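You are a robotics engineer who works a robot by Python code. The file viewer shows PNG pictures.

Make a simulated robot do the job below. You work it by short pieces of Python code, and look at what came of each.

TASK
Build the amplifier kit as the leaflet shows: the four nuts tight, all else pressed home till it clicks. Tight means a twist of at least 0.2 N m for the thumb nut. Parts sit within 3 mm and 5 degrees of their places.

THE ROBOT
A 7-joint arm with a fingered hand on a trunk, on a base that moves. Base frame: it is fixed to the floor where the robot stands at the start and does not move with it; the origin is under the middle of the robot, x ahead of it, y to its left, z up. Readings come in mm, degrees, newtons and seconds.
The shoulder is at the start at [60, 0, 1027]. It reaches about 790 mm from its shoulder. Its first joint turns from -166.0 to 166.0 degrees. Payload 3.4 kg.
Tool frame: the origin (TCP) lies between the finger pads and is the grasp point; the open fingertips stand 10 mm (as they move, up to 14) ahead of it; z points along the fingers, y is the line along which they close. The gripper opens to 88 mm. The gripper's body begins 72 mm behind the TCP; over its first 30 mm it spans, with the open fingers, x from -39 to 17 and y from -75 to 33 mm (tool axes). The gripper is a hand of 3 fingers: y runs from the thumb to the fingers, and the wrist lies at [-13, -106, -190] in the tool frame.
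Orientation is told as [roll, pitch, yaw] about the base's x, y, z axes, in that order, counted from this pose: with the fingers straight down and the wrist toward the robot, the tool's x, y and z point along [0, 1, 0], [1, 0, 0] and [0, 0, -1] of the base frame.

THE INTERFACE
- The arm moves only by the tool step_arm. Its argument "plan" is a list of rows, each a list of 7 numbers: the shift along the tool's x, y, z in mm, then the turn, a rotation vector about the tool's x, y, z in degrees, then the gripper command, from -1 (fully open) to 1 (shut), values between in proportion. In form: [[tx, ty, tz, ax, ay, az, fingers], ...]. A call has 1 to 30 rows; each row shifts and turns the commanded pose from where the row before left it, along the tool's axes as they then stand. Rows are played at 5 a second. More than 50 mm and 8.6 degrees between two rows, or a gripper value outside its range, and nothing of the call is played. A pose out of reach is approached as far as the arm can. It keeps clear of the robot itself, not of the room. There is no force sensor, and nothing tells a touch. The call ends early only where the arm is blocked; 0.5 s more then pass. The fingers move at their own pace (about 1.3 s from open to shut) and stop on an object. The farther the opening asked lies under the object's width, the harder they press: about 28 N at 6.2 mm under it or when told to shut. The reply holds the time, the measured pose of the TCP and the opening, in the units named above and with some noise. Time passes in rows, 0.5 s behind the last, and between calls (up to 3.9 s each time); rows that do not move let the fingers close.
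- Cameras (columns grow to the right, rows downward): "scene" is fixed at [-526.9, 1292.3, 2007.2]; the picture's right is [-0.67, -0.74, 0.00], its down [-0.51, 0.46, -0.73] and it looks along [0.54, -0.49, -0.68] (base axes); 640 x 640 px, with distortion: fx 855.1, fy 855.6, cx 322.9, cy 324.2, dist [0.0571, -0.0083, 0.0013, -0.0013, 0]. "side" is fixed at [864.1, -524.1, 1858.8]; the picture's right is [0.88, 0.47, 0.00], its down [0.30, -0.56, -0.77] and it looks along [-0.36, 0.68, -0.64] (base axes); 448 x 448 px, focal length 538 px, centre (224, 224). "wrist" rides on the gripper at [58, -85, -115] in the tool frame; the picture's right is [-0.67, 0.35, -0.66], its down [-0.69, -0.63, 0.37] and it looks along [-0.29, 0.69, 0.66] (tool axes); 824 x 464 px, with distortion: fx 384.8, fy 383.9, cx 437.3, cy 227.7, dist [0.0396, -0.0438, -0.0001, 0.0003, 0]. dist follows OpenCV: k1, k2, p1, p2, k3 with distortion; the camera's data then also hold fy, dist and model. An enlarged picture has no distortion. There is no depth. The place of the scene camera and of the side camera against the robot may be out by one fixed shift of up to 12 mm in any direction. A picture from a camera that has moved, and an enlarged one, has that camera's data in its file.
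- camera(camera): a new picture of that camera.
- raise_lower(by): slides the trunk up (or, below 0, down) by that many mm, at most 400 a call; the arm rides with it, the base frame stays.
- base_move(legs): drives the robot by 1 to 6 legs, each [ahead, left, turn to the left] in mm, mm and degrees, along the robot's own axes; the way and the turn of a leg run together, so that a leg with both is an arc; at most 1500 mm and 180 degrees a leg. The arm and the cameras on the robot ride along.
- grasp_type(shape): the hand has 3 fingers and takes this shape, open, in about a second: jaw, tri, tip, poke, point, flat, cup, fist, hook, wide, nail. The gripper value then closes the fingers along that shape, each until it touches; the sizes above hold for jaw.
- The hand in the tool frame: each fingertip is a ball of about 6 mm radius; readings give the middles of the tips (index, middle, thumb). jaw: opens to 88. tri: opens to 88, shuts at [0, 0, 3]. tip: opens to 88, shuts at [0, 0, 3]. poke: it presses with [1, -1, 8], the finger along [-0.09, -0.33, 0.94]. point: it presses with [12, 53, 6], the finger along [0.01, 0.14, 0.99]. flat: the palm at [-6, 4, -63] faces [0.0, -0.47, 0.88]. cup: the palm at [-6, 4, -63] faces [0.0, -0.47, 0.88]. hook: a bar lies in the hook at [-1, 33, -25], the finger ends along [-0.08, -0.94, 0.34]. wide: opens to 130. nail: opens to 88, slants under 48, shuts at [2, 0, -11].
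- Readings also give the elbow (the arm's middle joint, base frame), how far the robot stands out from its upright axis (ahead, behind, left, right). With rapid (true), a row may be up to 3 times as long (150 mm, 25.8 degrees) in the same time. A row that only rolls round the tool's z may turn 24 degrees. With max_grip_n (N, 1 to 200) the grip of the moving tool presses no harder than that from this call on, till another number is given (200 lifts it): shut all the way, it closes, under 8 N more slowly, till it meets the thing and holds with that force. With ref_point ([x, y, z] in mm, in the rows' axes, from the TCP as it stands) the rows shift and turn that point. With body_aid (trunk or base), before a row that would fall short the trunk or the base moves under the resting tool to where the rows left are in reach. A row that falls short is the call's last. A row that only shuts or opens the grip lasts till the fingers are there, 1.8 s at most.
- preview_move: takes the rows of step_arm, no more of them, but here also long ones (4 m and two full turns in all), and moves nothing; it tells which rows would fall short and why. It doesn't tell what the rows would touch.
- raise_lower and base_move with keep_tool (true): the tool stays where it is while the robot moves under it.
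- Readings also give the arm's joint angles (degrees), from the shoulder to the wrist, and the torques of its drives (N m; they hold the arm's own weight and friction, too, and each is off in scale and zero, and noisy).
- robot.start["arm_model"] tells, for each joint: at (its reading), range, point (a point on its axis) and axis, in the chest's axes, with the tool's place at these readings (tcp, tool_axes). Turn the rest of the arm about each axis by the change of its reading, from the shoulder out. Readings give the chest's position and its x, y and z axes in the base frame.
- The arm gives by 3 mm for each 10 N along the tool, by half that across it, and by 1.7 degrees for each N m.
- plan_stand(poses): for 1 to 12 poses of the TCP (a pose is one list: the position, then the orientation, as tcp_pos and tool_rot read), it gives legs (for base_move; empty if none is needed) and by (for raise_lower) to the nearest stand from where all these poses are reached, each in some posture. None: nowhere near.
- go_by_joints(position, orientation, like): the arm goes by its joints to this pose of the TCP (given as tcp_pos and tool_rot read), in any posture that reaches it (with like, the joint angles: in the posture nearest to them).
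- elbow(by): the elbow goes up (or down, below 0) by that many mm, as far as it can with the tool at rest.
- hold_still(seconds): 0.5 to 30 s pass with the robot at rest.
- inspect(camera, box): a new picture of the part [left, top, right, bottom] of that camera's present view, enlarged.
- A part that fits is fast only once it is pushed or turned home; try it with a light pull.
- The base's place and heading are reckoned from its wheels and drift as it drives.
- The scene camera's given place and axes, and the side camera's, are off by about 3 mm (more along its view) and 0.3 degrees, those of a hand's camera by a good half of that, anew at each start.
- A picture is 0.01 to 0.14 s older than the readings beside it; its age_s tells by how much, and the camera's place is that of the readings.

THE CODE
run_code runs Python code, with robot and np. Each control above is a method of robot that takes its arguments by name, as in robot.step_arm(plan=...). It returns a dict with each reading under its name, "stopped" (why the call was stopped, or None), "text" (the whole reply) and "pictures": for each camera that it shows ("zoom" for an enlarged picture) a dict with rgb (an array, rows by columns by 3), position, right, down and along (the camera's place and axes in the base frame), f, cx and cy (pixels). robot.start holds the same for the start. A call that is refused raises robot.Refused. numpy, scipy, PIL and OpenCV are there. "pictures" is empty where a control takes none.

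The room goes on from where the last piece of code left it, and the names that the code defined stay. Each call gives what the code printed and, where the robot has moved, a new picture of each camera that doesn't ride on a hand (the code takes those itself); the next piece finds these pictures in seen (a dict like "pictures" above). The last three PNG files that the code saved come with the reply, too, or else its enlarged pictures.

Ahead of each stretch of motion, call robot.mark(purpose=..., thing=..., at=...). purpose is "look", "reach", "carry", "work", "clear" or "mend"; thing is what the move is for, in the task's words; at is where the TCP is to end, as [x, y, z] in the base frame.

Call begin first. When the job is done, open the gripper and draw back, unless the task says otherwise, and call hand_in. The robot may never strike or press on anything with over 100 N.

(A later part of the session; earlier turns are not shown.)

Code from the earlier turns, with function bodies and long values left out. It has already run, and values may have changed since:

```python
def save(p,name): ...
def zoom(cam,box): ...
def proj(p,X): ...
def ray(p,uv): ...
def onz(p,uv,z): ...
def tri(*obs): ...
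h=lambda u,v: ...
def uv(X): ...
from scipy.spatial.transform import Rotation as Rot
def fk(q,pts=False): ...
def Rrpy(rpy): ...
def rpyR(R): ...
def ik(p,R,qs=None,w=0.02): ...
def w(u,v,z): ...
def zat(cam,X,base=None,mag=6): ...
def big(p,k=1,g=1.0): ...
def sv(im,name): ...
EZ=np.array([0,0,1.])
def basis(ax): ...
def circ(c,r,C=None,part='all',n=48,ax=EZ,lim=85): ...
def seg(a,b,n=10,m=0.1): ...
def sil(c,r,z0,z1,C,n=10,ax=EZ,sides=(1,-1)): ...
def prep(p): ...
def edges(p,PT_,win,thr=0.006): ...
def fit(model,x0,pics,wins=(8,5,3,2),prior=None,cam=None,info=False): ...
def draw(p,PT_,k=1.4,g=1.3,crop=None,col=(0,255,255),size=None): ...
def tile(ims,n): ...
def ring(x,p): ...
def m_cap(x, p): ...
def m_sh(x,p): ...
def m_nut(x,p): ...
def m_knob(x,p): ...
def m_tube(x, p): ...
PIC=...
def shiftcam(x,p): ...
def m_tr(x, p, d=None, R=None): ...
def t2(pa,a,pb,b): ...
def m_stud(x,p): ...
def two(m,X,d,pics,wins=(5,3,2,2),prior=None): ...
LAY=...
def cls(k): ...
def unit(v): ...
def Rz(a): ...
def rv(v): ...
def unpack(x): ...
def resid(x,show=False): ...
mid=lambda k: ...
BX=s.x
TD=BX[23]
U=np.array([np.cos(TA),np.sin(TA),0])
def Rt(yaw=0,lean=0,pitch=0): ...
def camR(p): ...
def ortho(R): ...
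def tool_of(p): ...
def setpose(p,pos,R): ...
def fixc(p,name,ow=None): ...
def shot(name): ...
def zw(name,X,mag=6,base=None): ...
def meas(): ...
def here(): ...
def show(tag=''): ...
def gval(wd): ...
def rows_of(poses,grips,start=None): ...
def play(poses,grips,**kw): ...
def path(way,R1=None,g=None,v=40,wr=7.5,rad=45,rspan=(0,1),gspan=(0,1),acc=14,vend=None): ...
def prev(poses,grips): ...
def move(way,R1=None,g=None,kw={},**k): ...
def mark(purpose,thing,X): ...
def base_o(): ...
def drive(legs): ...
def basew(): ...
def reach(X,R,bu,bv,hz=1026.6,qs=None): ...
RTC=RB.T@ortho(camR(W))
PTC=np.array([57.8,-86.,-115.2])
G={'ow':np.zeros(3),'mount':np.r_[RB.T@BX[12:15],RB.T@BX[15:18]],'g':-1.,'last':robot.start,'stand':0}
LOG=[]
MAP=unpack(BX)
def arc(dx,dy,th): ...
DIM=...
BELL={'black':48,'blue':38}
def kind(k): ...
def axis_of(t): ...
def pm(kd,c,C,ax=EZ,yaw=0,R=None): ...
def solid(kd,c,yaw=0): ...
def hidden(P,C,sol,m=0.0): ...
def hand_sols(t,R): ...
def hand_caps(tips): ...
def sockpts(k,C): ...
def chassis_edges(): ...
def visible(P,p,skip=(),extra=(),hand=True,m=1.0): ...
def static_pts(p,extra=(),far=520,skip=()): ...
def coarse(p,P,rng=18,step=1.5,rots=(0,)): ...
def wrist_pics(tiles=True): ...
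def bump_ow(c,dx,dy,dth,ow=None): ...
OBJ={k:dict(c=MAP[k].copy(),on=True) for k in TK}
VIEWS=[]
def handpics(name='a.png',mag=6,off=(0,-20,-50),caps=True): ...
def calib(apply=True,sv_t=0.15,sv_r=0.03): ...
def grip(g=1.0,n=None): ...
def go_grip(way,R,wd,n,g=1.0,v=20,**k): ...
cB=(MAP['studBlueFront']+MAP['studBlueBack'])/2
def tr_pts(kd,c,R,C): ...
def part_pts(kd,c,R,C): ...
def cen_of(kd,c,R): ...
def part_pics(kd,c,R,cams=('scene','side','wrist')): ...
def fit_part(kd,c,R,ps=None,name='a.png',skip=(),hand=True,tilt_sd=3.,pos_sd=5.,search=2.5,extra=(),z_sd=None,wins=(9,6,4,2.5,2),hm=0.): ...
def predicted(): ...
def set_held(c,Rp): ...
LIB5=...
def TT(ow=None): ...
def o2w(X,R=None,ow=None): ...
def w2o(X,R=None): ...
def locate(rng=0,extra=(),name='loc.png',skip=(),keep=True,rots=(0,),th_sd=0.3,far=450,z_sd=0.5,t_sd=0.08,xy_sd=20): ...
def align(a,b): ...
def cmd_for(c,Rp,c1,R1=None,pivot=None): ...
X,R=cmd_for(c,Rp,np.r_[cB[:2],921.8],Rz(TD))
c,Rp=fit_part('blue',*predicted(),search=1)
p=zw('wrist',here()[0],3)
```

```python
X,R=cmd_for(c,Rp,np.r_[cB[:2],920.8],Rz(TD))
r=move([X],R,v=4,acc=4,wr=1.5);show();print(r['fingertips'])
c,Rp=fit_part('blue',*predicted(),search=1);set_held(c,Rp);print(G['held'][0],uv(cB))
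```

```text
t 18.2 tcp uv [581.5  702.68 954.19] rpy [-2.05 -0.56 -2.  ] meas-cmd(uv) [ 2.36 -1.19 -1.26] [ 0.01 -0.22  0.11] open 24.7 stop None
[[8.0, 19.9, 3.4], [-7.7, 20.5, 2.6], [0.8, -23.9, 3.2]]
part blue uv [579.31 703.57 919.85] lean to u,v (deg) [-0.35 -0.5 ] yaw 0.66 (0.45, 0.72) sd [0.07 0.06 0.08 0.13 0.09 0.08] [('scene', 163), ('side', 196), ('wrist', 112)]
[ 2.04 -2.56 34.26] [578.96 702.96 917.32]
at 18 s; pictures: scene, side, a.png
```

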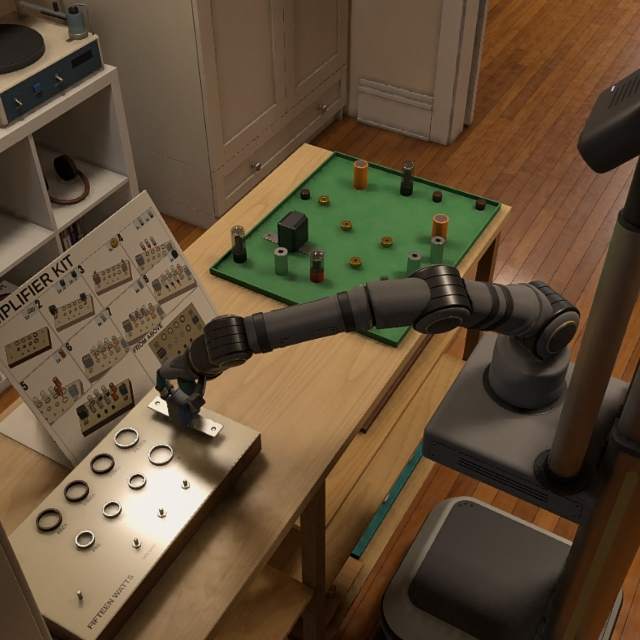

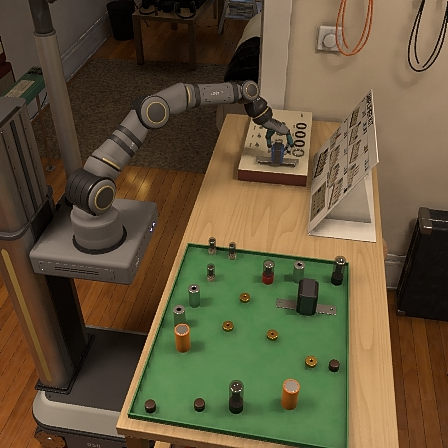

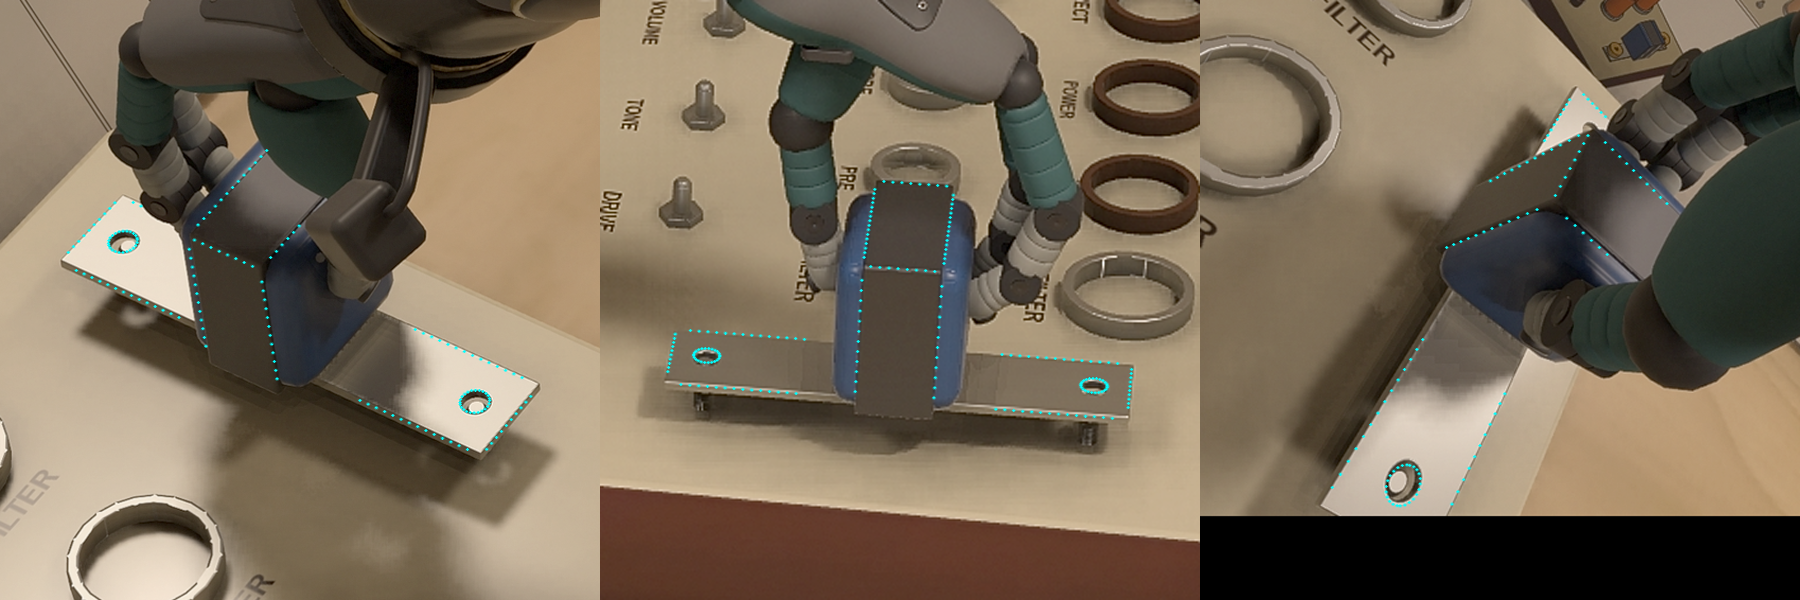

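```python
X,R=cmd_for(c,Rp,np.r_[cB[:2],901.0],Rz(TD+0.2))
r=move([X],R,v=4,acc=2,wr=1.5);show();print(r['fingertips'],r['joint torques'])
c,Rp=fit_part('blue',*predicted(),search=2);set_held(c,Rp);print(G['held'][0],uv(cB))
```

```text
t 19.9 tcp uv [579.4  703.4  939.69] rpy [-2.42 -0.23 -2.14] meas-cmd(uv) [ 0.41 -0.12  3.09] [-0.04 -0.17  0.44] open 25.1 stop None
[[1.6, 19.8, 3.5], [-7.7, 20.5, 2.6], [-0.7, -23.9, 1.6]] [1.29, -12.61, -2.43, -3.11, -0.31, 0.67, 0.14]
part blue uv [578.01 703.   905.52] lean to u,v (deg) [ 0.11 -1.27] yaw -1.06 (0.56, 0.66) sd [0.07 0.06 0.08 0.1  0.09 0.08] [('scene', 165), ('side', 196), ('wrist', 111)]
[ 0.99 -1.51 34.15] [578.96 702.96 917.32]
at 20 s; pictures: scene, side, a.png
```

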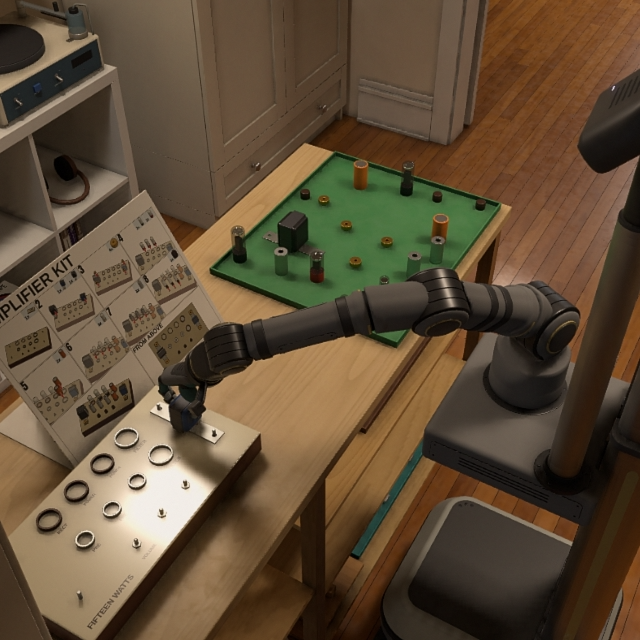

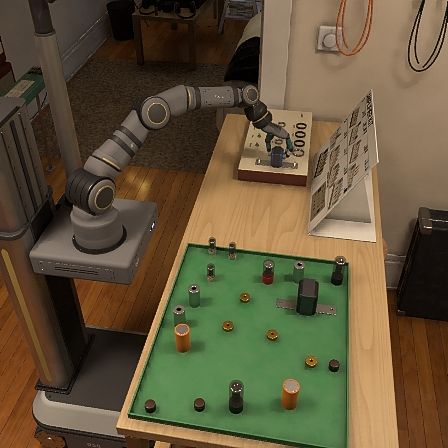

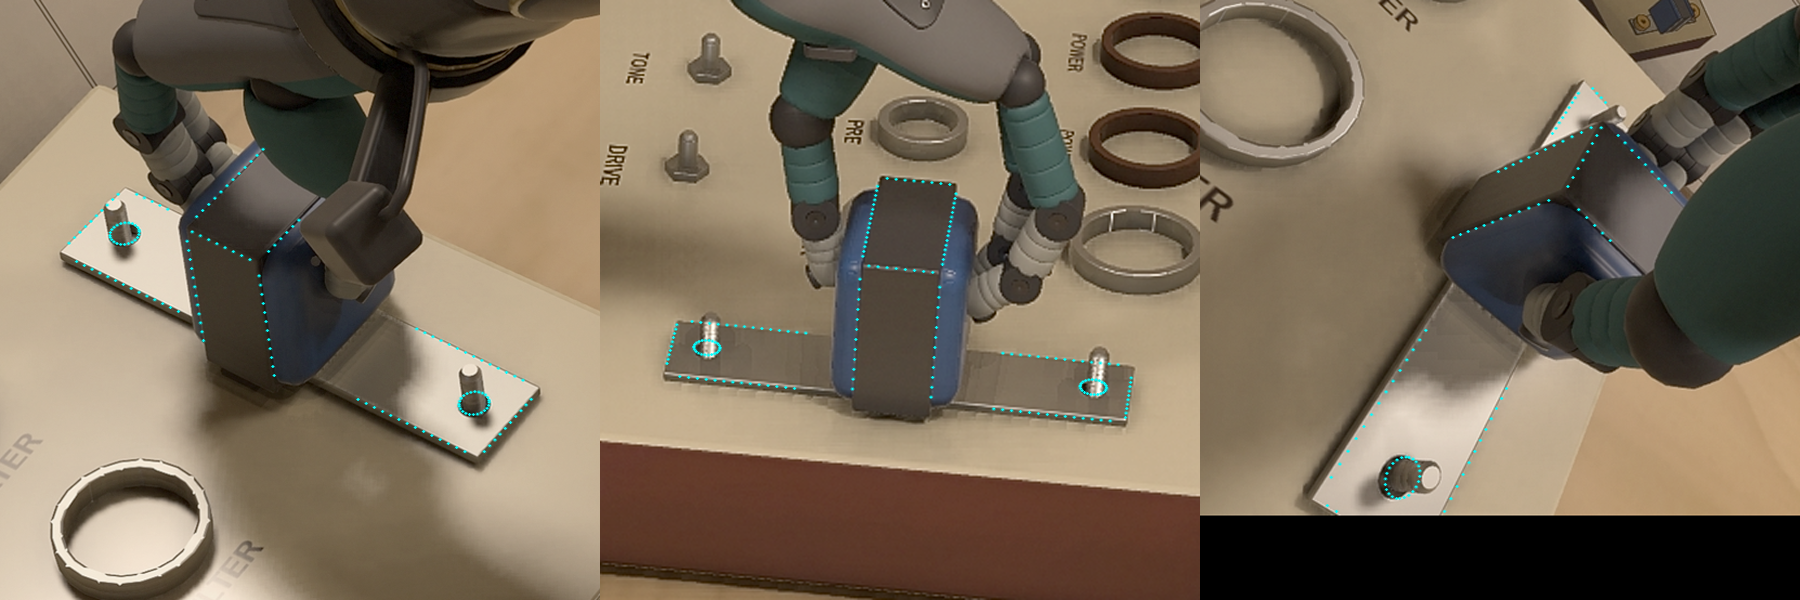

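```python
mark('work','blue transformer',here()[0])
X,R=cmd_for(c,Rp,np.r_[cB[:2]-U[:2]*0.3,c[2]-4.0],Rz(TD-0.3))
r=move([X],R,v=2,acc=2,wr=1.0);show();print(r['fingertips'],r['joint torques'])
c,Rp=fit_part('blue',*predicted(),search=1);set_held(c,Rp);print(G['held'][0],uv(cB))
```

```text
t 20.8 tcp uv [579.23 703.58 938.15] rpy [-3.06 -0.53 -1.71] meas-cmd(uv) [-0.33 -0.66  5.57] [ 0.41 -0.12  0.1 ] open 25.1 stop None
[[1.6, 19.8, 3.5], [-7.7, 20.5, 2.6], [1.1, -25.1, 2.1]] [1.19, -9.29, -2.36, -2.01, -0.29, 0.33, 0.12]
part blue uv [577.91 702.98 905.16] lean to u,v (deg) [ 0.25 -0.47] yaw -1.17 (0.56, 0.64) sd [0.07 0.07 0.08 0.14 0.1  0.08] [('scene', 164), ('side', 196), ('wrist', 110)]
[ 1.12 -1.61 32.96] [578.96 702.96 917.32]
at 21 s; pictures: scene, side, a.png
```

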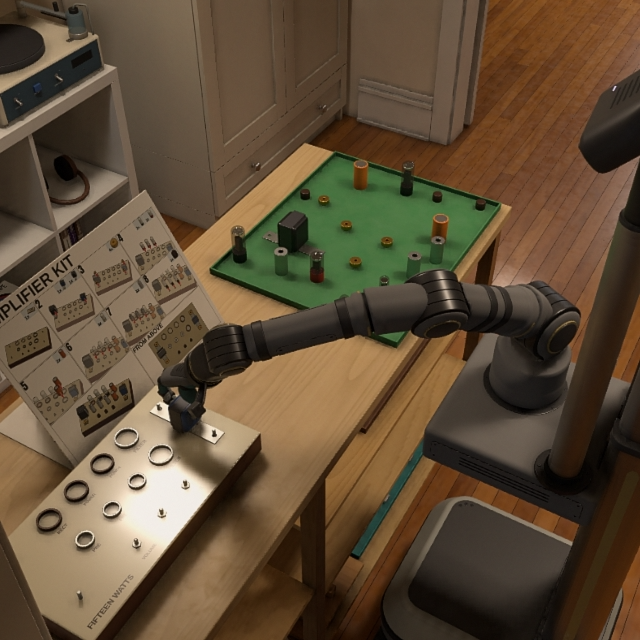

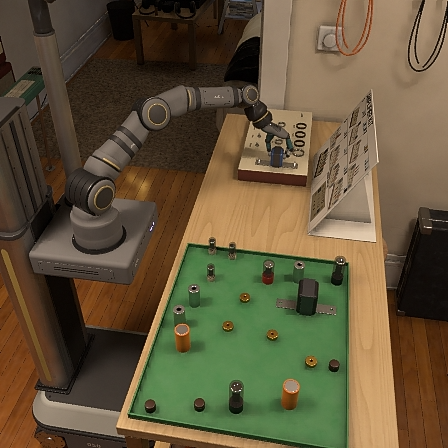

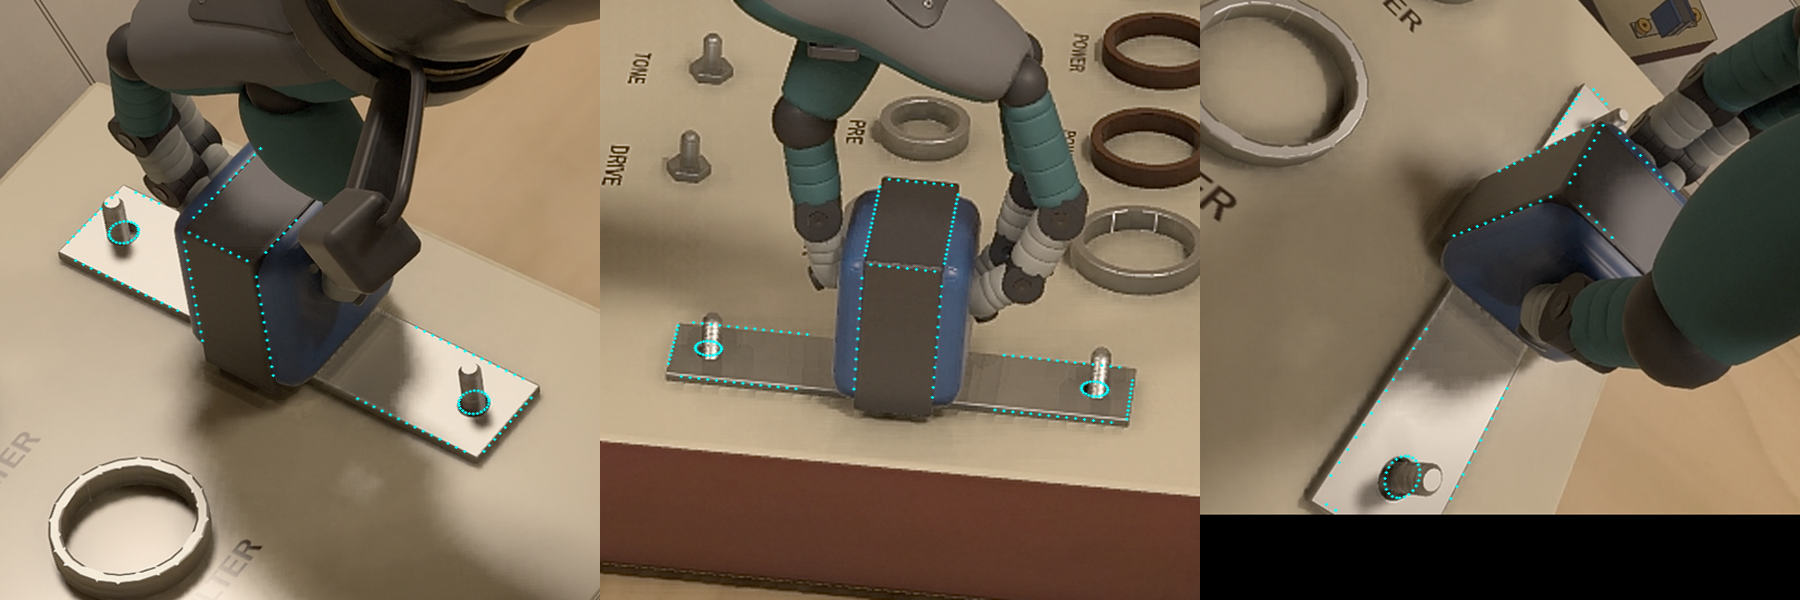

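```python
def nudge(dz,v=3,**k):
    tc,Rc=o2w(*G['cmd']);return move([tc+EZ*dz],v=v,acc=v,**k)
r=nudge(5.6+3.8);show();print(r['fingertips'],r['joint torques'])
c2,Rp2=fit_part('blue',*predicted(),search=1)
```

```text
t 22.2 tcp uv [581.34 704.77 940.48] rpy [-3.51 -0.01 -1.64] meas-cmd(uv) [ 1.78  0.5  -1.5 ] [-0.16  0.25  0.17] open 25.2 stop None
[[3.6, 20.3, 2.8], [-7.7, 20.5, 2.6], [1.1, -25.1, 2.1]] [0.35, -17.04, -3.06, -5.53, -0.59, -0.55, 0.08]
part blue uv [579.06 703.03 905.96] lean to u,v (deg) [0.31 1.03] yaw -0.97 (0.44, 0.63) sd [0.06 0.08 0.07 0.18 0.1  0.09] [('scene', 159), ('side', 196), ('wrist', 109)]
at 22 s; pictures: scene, side, a.png
```

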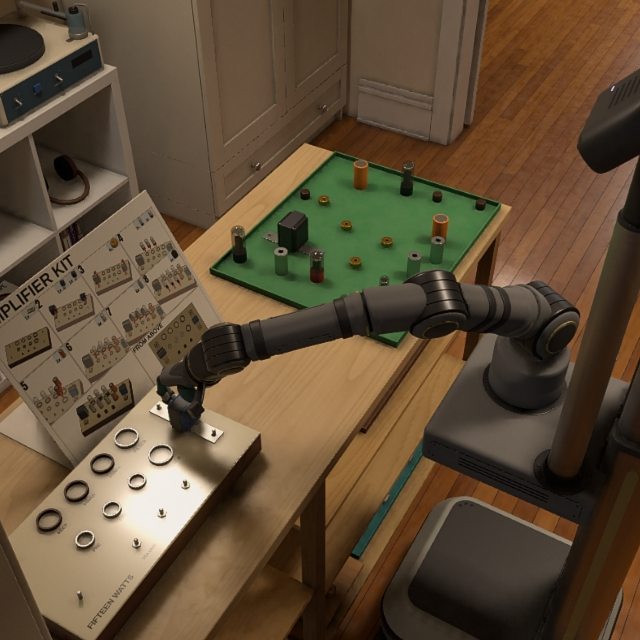

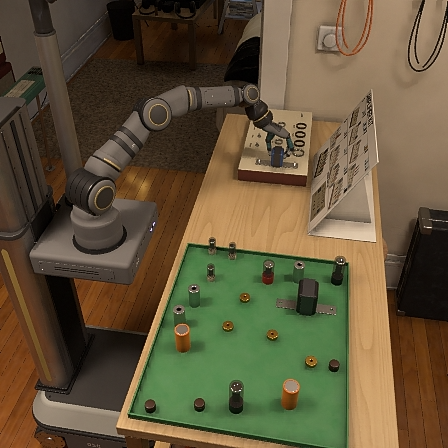

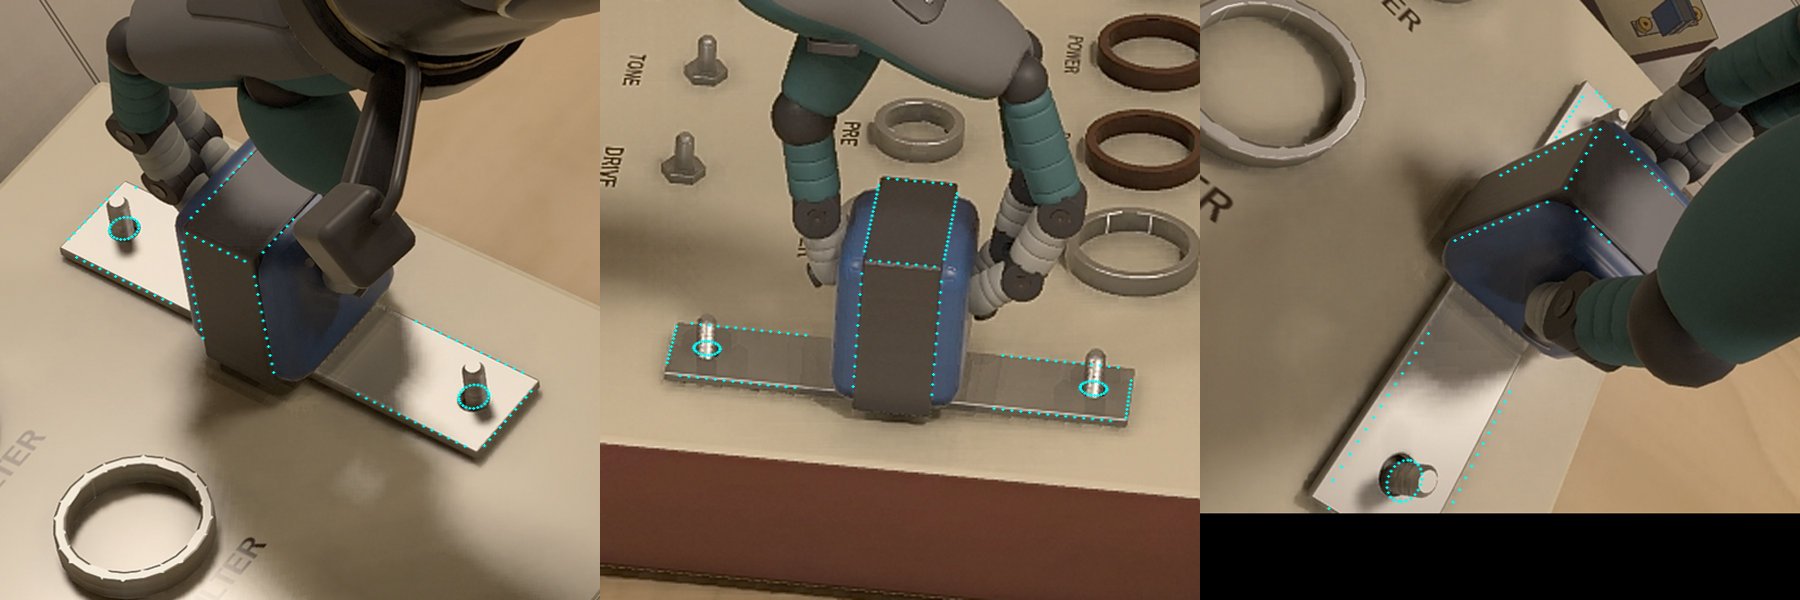

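```python
p=locate(extra=[solid('blue',c,TD)],keep=False,rng=4,skip=('studBlueFront','studBlueBack'));show()
c,Rp=fit_part('blue',c2,Rp2,search=1);set_held(c,Rp);print(G['held'][0])
for r,m,cm,ow in LOG: print(r['time'],m[1].T@(m[0]-np.array(r['tcp_pos'])),rpyR(m[1])-r['tool_rot'])
```

```text
coarse 0.177 0.0 2.0 0
locate: tcp shift uv [ 0.08 -2.07 -0.52] dth 0.04 loc [-1.09  0.32 -0.  ] (0.45, 0.76) n 427 sd [0.12 0.07 0.05 0.22]
 t 22.2 tcp uv [581.42 702.7  939.96] rpy [-3.38 -0.05 -1.6 ] meas-cmd(uv) [ 1.78  0.5  -1.5 ] [-0.16  0.25  0.17] open 25.2 stop None
part blue uv [579.03 703.01 905.77] lean to u,v (deg) [0.3  0.25] yaw -0.95 (0.45, 0.71) sd [0.07 0.06 0.09 0.11 0.08 0.08] [('scene', 163), ('side', 196), ('wrist', 112)]
[ 2.26 -2.43 34.12]
2.7 [-0.68  1.76  0.29] [0.09 0.1  0.15]
6.0 [ 0.38 -0.06  1.51] [-0.01  0.28 -0.11]
9.0 [-0.46  0.74  0.98] [0.04 0.19 0.03]
15.7 [-0.35  0.54  0.25] [0.07 0.15 0.15]
17.0 [ 0.99 -0.01 -1.25] [0.14 0.03 0.22]
18.2 [0.07 0.35 0.49] [0.07 0.09 0.03]
19.9 [-0.2  -0.26  0.21] [-0.    0.03 -0.11]
20.8 [-0.76 -0.99  0.97] [0.06 0.03 0.02]
22.2 [1.78 0.96 0.5 ] [0.11 0.05 0.19]
at 22 s; pictures: loc.png, a.png
```

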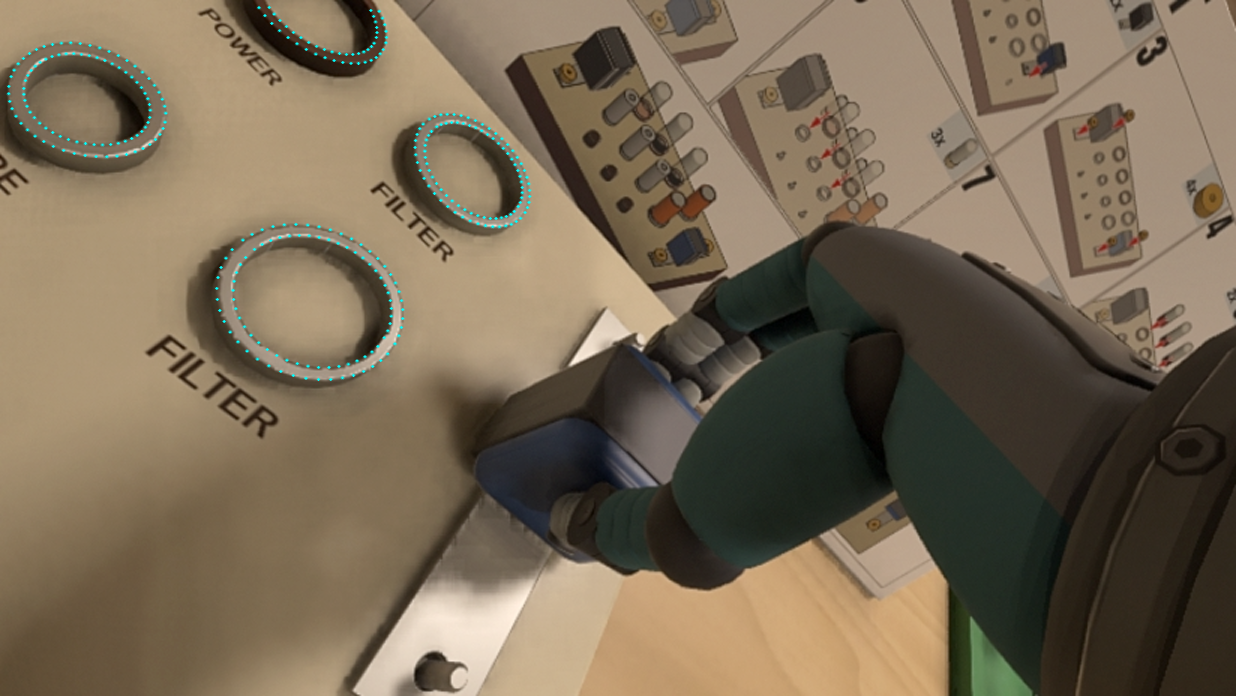

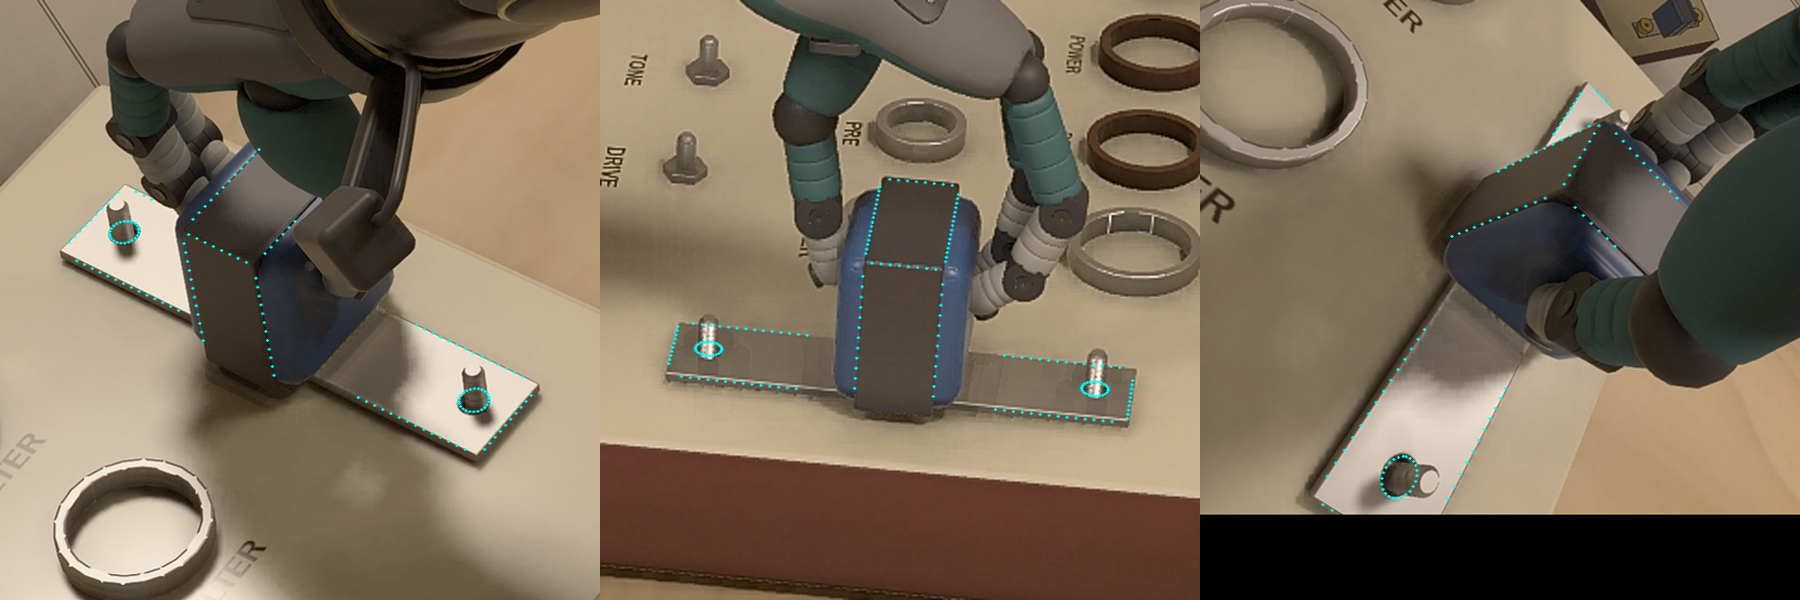

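```python
def rel(X,R=None):
    """commanded world pose that brings the real hand to X,R (the present error is carried along)"""
    t,Rm=here();tc,Rc=o2w(*G['cmd']);return (X+(tc-t)) if R is None else (X+(tc-t),R@Rm.T@Rc)
def seq(*parts,**kw):
    """parts: dicts for path(), or ('g',value), or ('w',n); one flowing run"""
    c0,g0=G['cmd'],G['g'];P=[];Gr=[]
    try:
        for q in parts:
            if isinstance(q,dict): a,b=path(**q)
            elif q[0]=='g': a,b=[G['cmd']],[q[1]]
            else: a,b=[G['cmd']]*q[1],[G['g']]*q[1]
            P+=a;Gr+=b;G['cmd']=P[-1];G['g']=Gr[-1]
    finally: G['cmd'],G['g']=c0,g0
    t=prev(P,Gr)
    if not t.startswith('every row'): raise RuntimeError(t)
    return play(P,Gr,**kw)
mark('carry','blue transformer',here()[0]-EZ*1)
X,R=cmd_for(c,Rp,np.r_[cB[:2],903.0],Rz(TD))
r=seq(dict(way=[X],R1=R,v=3,acc=3),('w',1),('g',gval(56)));show()
OBJ['blue'].update(c=np.r_[cB[:2],905.0],yaw=TD,on=True)
RG=Rt(OBJ['black']['yaw']-TD,12);XG=OBJ['black']['c']+EZ*48+RG[:,0]*0.5
mark('reach','black transformer',XG)
t=here()[0]
r=seq(dict(way=[np.r_[t[:2],1005],np.r_[XG[:2],1005]-U*20,XG+EZ*45],R1=RG,g=gval(72),rad=70,v=45,acc=12,rspan=(0.1,0.9),gspan=(0.15,0.8)));show();print(r['joint angles'])
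p=locate(rng=4)
c,Rp=fit_part('blue',OBJ['blue']['c'],Rz(TD),ps=part_pics('blue',OBJ['blue']['c'],Rz(TD),('scene','side')),skip=('blue',),hand=False,search=1)
```

```text
t 24.3 tcp uv [581.38 701.22 939.27] rpy [-3.   -0.68 -1.03] meas-cmd(uv) [ 1.98 -0.8   0.57] [-0.27 -0.04 -0.21] open 57.9 stop None
 t 29.4 tcp uv [703.93 151.16 952.49] rpy [12.32  0.02 -0.53] meas-cmd(uv) [ 0.29  0.97 -0.64] [-0.02  0.12  0.3 ] open 73.6 stop None
[15.3, 45.5, -13.5, 60.6, 43.4, 49.5, -39.2]
coarse 0.185 0.0 0.0 0
locate: tcp shift uv [-0.03  0.27  3.78] dth 0.07 loc [-0.01 -0.14  0.07] (0.41, 0.75) n 366 sd [0.09 0.09 0.03 0.11]
part blue uv [578.95 702.77 905.19] lean to u,v (deg) [ 0.19 -0.4 ] yaw -1.03 (0.35, 0.81) sd [0.07 0.05 0.08 0.11 0.08 0.07] [('scene', 187), ('side', 196)]
at 29 s; pictures: scene, side, loc.png, a.png
```

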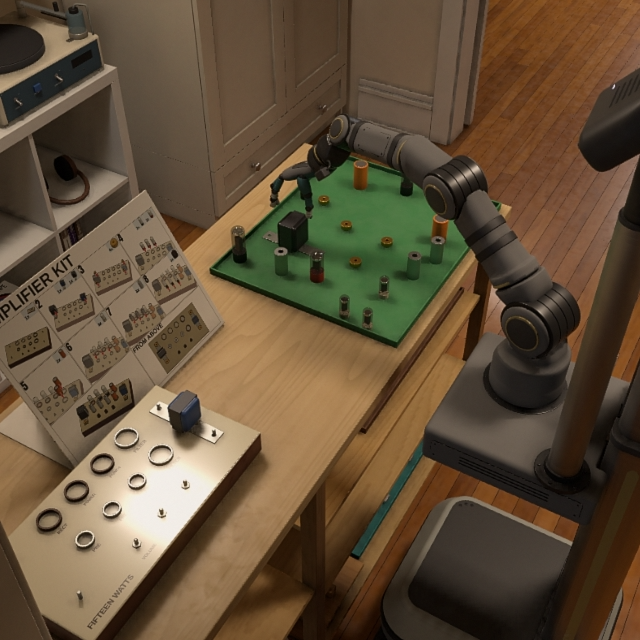

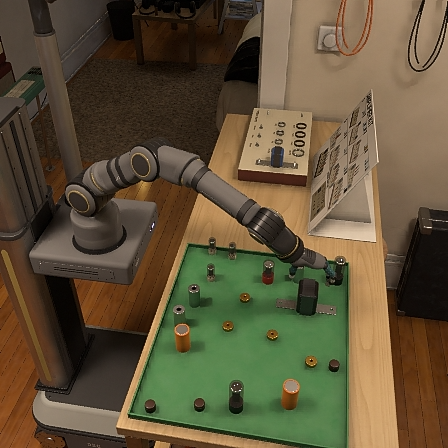

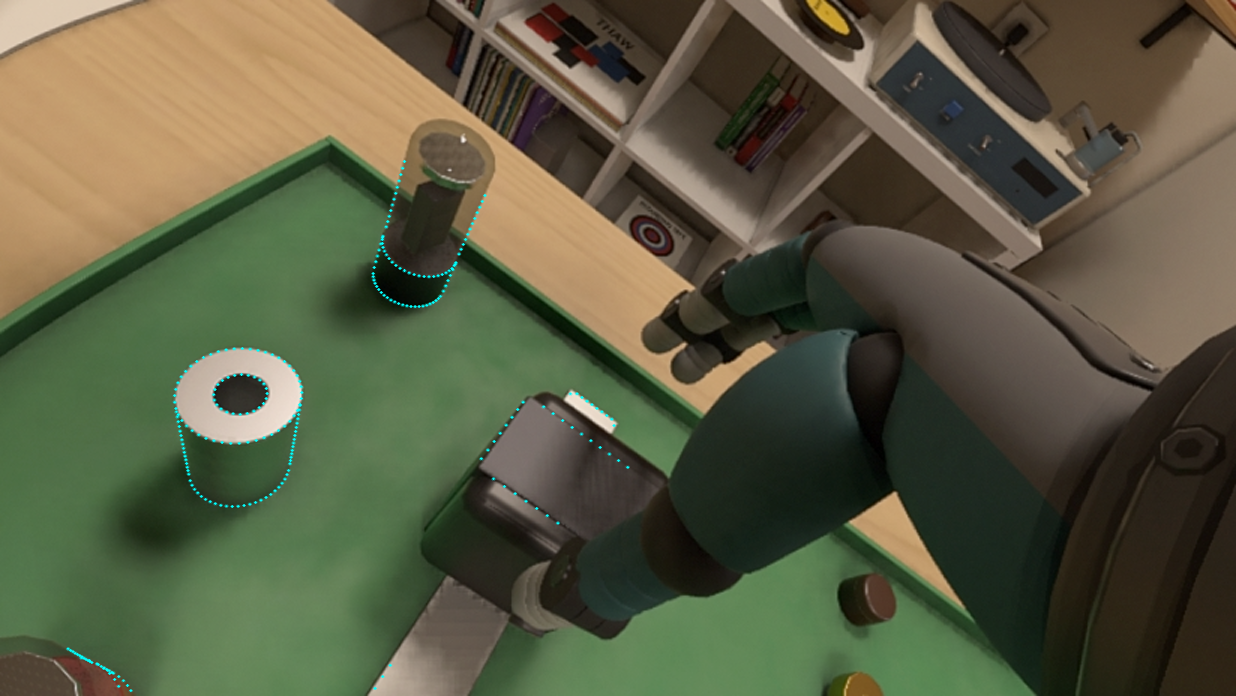

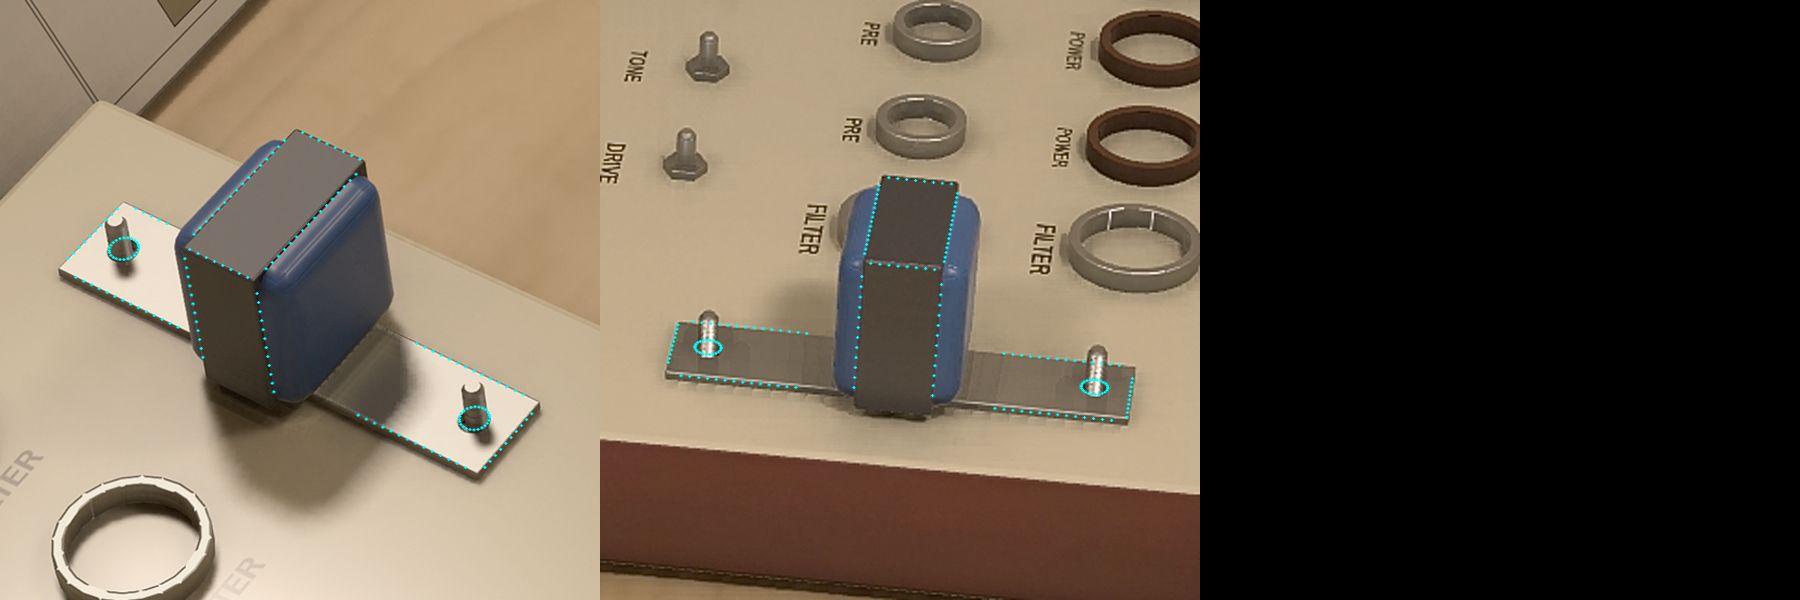

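```python
LIB6=r'''
def TT(ow=None):
    ow=G['ow'] if ow is None else ow;return Rz(ow[2]),np.array([ow[0],ow[1],G['dz']])
def meas2():
    t,R=meas();r=G['last'];R2=Rrpy(r['tool_rot']);return (t+np.array(r['tcp_pos']))/2,ortho(R+R2)
def here():
    tr=G.get('true')
    if tr is not None and tr[0]==G['last']['time']: return tr[1].copy(),tr[2].copy()
    return o2w(*meas2())
def fixc(p,name,ow=None):
    if name=='wrist':
        t,R=here();m=G['mount'];q=setpose(p,t+R@(PTC+m[:3]),R@rv(m[3:])@RTC)
    else:
        j=0 if name=='scene' else 6;q=setpose(p,p['position']+BX[j:j+3]+BX[18:21],rv(BX[j+3:j+6])@ortho(camR(p)))
    q['name']=name;return q
def hand_now():
    k=(G['last']['time'],tuple(here()[0]))
    if G.get('hs',(None,))[0]!=k: G['hs']=(k,hand_sols(*here()))
    return G['hs'][1]
def visible(P,p,skip=(),extra=(),hand=True,m=1.0):
    C=p['position'];ok=np.ones(len(P),bool);X=P[:,:3]
    for k,o in OBJ.items():
        if k not in skip and o['on']: ok&=~hidden(X,C,solid(kind(k),o['c'],o.get('yaw',0)),m)
    for s in list(extra)+(hand_now() if hand else []): ok&=~hidden(X,C,s,m)
    a=proj(p,X);H,Wd=p['rgb'].shape[:2];dz=(X-C)@p['along']
    return ok&(dz>0.55*np.linalg.norm(X-C,axis=1))&(a[:,0]>3)&(a[:,0]<Wd-3)&(a[:,1]>3)&(a[:,1]<H-3)
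def static_pts(p,extra=(),far=520,skip=()):
    C=p['position'];o=[np.zeros((0,6))]
    for k,ob in OBJ.items():
        if ob['on'] and k not in skip and not ob.get('noedge') and np.linalg.norm(ob['c']-C)<far:
            if k in BELL:
                P=tr_pts(k,ob['c'],Rz(ob['yaw']),C);ok=visible(P,p,(k,),extra)&(~hidden(P[:,:3],C,solid(k,ob['c'],ob['yaw']),0.5)|(P[:,2]>ob['c'][2]+1))
            else:
                P=pm(kind(k),ob['c'],C);ok=visible(P,p,(k,)+tuple(ob.get('covers',())),extra)
                if 'zmin' in ob: ok&=P[:,2]>ob['zmin']
            o.append(P[ok])
    for k in LAY:
        if np.linalg.norm(MAP[k]-C)<far and k not in skip and k not in COVERED:
            P=sockpts(k,C);o.append(P[visible(P,p,(),extra,m=0.3)])
    return np.vstack(o)
def set_true(t,R): G['true']=(G['last']['time'],np.array(t),np.array(R))
def locate(rng=3,extra=(),name='loc.png',skip=(),free=True,rots=(0,),th_sd=0.2,far=450,z_sd=1.0,t_sd=0.1,xy_sd=20,quiet=False):
    raw=wrist_pics();G['true']=None;t0,R0_=here();set_true(t0,R0_);p=fixc(raw[0],'wrist')
    if rng:
        s,dx,dy,ro=coarse(p,static_pts(p,extra,far,skip),rng,1.0,rots);Q=Rz(-ro);C=p['position'];set_true(Q@(t0-C)+C-[dx,dy,0],Q@R0_)
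    ps=[fixc(q,'wrist') for q in raw[1:]]
    for q in ps:q['P']=static_pts(q,extra,far,skip)
    ps=[q for q in ps if len(q['P'])>5];c,Rc_=here()
    def cam(x,q):
        Q=rv([x[4],x[5],x[2]]);return setpose(q,Q@(q['position']-c)+c+[x[0],x[1],x[3]],Q@camR(q))
    x,st,sd=fit(lambda x,q:q['P'],np.zeros(6),ps,wins=(8,5,3,2.5,2),cam=cam,prior=np.array([xy_sd,xy_sd,th_sd,z_sd,t_sd,t_sd])*0.5,info=True)
    t=c+[x[0],x[1],x[3]];R=rv([x[4],x[5],x[2]])@Rc_;set_true(t,R)
    tm,Rm=meas2();yaw=lambda Q:np.degrees(np.arctan2(Q[1,0]-Q[0,1],Q[0,0]+Q[1,1]))
    LOCS.append(dict(stand=G['stand'],t=t,R=R,meas=(tm,Rm),cmd=G['cmd'],free=free,st=st))
    if free:
        th=np.mean([yaw(l['R']@l['meas'][1].T) for l in LOCS if l['stand']==G['stand']]);d=t-Rz(th)@G['cmd'][0];G['ow']=np.array([d[0],d[1],th]);G['dz']=d[2]
    e=rpyR(R);e[2]-=TD
    if not quiet: print('locate: tcp uv',uv(t),'rpy',e,'shift',uv(t-t0),'rot',np.degrees(Rot.from_matrix(R@R0_.T).as_rotvec()),st,'n',sum(len(q['P']) for q in ps),'sd',sd[[0,1,3]],'' if free else ('true-cmd',uv(t-o2w(G['cmd'][0]))))
    p=fixc(raw[0],'wrist')
    if name: sv(draw(p,static_pts(p,extra,far,skip),k=1.2,g=1.2),name)
    return p
def show(tag=''):
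    t,R=meas2();c,Rc=G['cmd'];tw,Rw=here();e=rpyR(Rw);e[2]-=TD
    r=G['last'];print(tag,'t',r['time'],'tcp uv',uv(tw),'rpy',e,'meas-cmd',uv(t-c),np.degrees(Rot.from_matrix(R@Rc.T).as_rotvec()),'open',r['gripper_width'],'tips',r['fingertips'],'' if not r['stopped'] else r['stopped'])
def drive(legs):
    t0,R0_=meas2();r=robot.base_move(legs=[[float(a) for a in l] for l in legs]);G['last']=r;t1,R1_=meas2()
    Q=R1_@R0_.T;Q=Rz(np.degrees(np.arctan2(Q[1,0],Q[0,0])));c,Rc=G['cmd'];G['cmd']=(t1+Q@(c-t0),Q@Rc);G['stand']+=1
    LOG.append((r,(t1,R1_),G['cmd'],G['ow'].copy()))
    if r['stopped']: print('STOPPED',r['text'])
    return r
def basew():
    r=G['last'];ch=np.array(r['chest position']);b=np.array(r['robot x, y, heading']);ax=r['chest axes'][0]
    X=o2w([(b[0]+ch[0])/2,(b[1]+ch[1])/2,0]);return np.r_[uv(X)[:2],np.degrees(np.arctan2(ax[1],ax[0]))+G['ow'][2]-TD]
def drive_to(v,u=62):
    b=basew();d=Rz(-b[2])@np.array([u-b[0],v-b[1],0]);th=-b[2] if abs(b[2])>0.8 else 0.
    if abs(u-b[0])<6: d=Rz(-b[2])@np.array([0,v-b[1],0])
    return drive([arc(d[0],d[1],th)])
'''
exec(LIB6);open('lib6.py','w').write(LIB6)
LOCS=[];COVERED=set();G['dz']=1.5
# mean tool offset of the camera readings
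dd=np.mean([m[1].T@(m[0]-np.array(r['tcp_pos'])) for r,m,cm,ow in LOG],0);print(dd)
OBJ['blue'].update(c=np.r_[c[:2],905.1],yaw=TD-1.03)
p=locate();show();print(G['ow'],G['dz'],basew())
```

```text
[0.1  0.3  0.29]
locate: tcp uv [703.99 151.48 956.04] rpy [11.94  0.23 -0.47] shift [-0.44  0.22 -0.02] rot [-0.05  0.11  0.02] (0.42, 0.75) n 441 sd [0.09 0.08 0.13] 
 t 29.4 tcp uv [703.99 151.48 956.04] rpy [11.94  0.23 -0.47] meas-cmd [ 0.83  0.8  -0.6 ] [-0.07  0.09  0.27] open 73.6 tips [[6.0, 42.6, 4.4], [-9.2, 41.3, 3.7], [0.1, -42.2, 2.9]] 
[ 4.3  -0.77  0.47] 0.8849309879540215 [ 60.69 302.88   0.05]
at 29 s; pictures: loc.png
```

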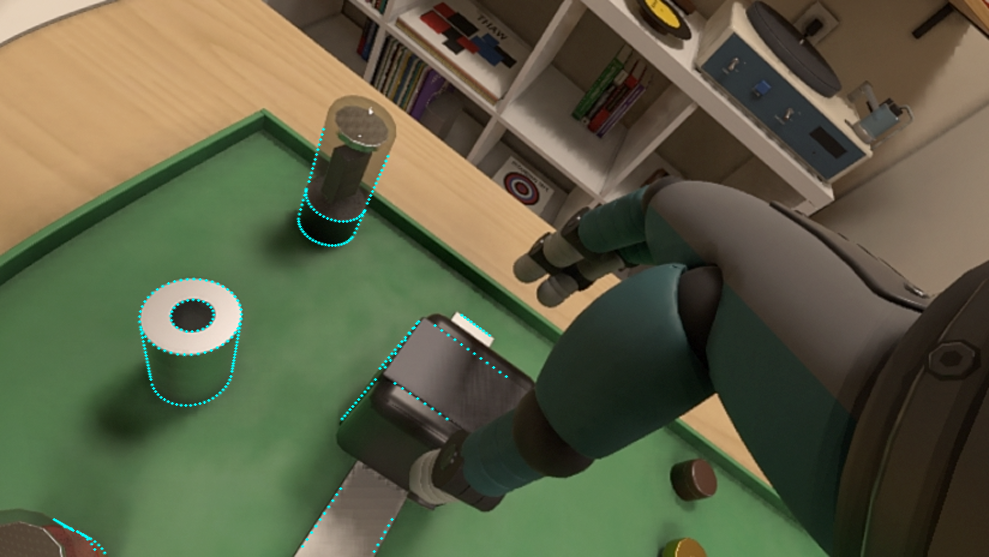

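```python
RG=Rt(OBJ['black']['yaw']-TD,12);XG=OBJ['black']['c']+EZ*49+RG[:,0]*0.0+RG[:,1]*1.8
mark('reach','black transformer',XG)
r=seq(dict(way=[XG],R1=RG,g=gval(62),v=18,acc=8),('w',1),('g',1.0),max_grip_n=200);show()
c,Rp=OBJ['black']['c'].copy(),Rz(OBJ['black']['yaw']);OBJ['black']['on']=False
p=locate(extra=[solid('black',c,TD)],free=False,name=None)
c,Rp=fit_part('black',c,Rp,search=1);set_held(c,Rp);print(G['held'][0])
```

```text
t 31.9 tcp uv [708.38 149.35 908.72] rpy [11.96  0.06 -0.48] meas-cmd [ 2.94 -0.35 -0.3 ] [-0.05  0.04  0.35] open 41.3 tips [[4.1, 25.0, 2.8], [-9.4, 25.1, 4.1], [0.0, -30.9, 2.5]] 
locate: tcp uv [706.56 149.2  908.52] rpy [12.01  0.22 -0.52] shift [-1.81 -0.15 -0.19] rot [-0.    0.17 -0.04] (0.48, 0.78) n 279 sd [0.08 0.07 0.14] ('true-cmd', array([ 1.13, -0.48, -0.49]))
part black uv [703.59 149.68 860.01] lean to u,v (deg) [ 0.1  -0.12] yaw -0.74 (0.38, 0.78) sd [0.06 0.06 0.08 0.09 0.08 0.08] [('scene', 130), ('side', 172), ('wrist', 75)]
[-9.65 -2.8  47.56]
at 32 s; pictures: scene, side, a.png
```

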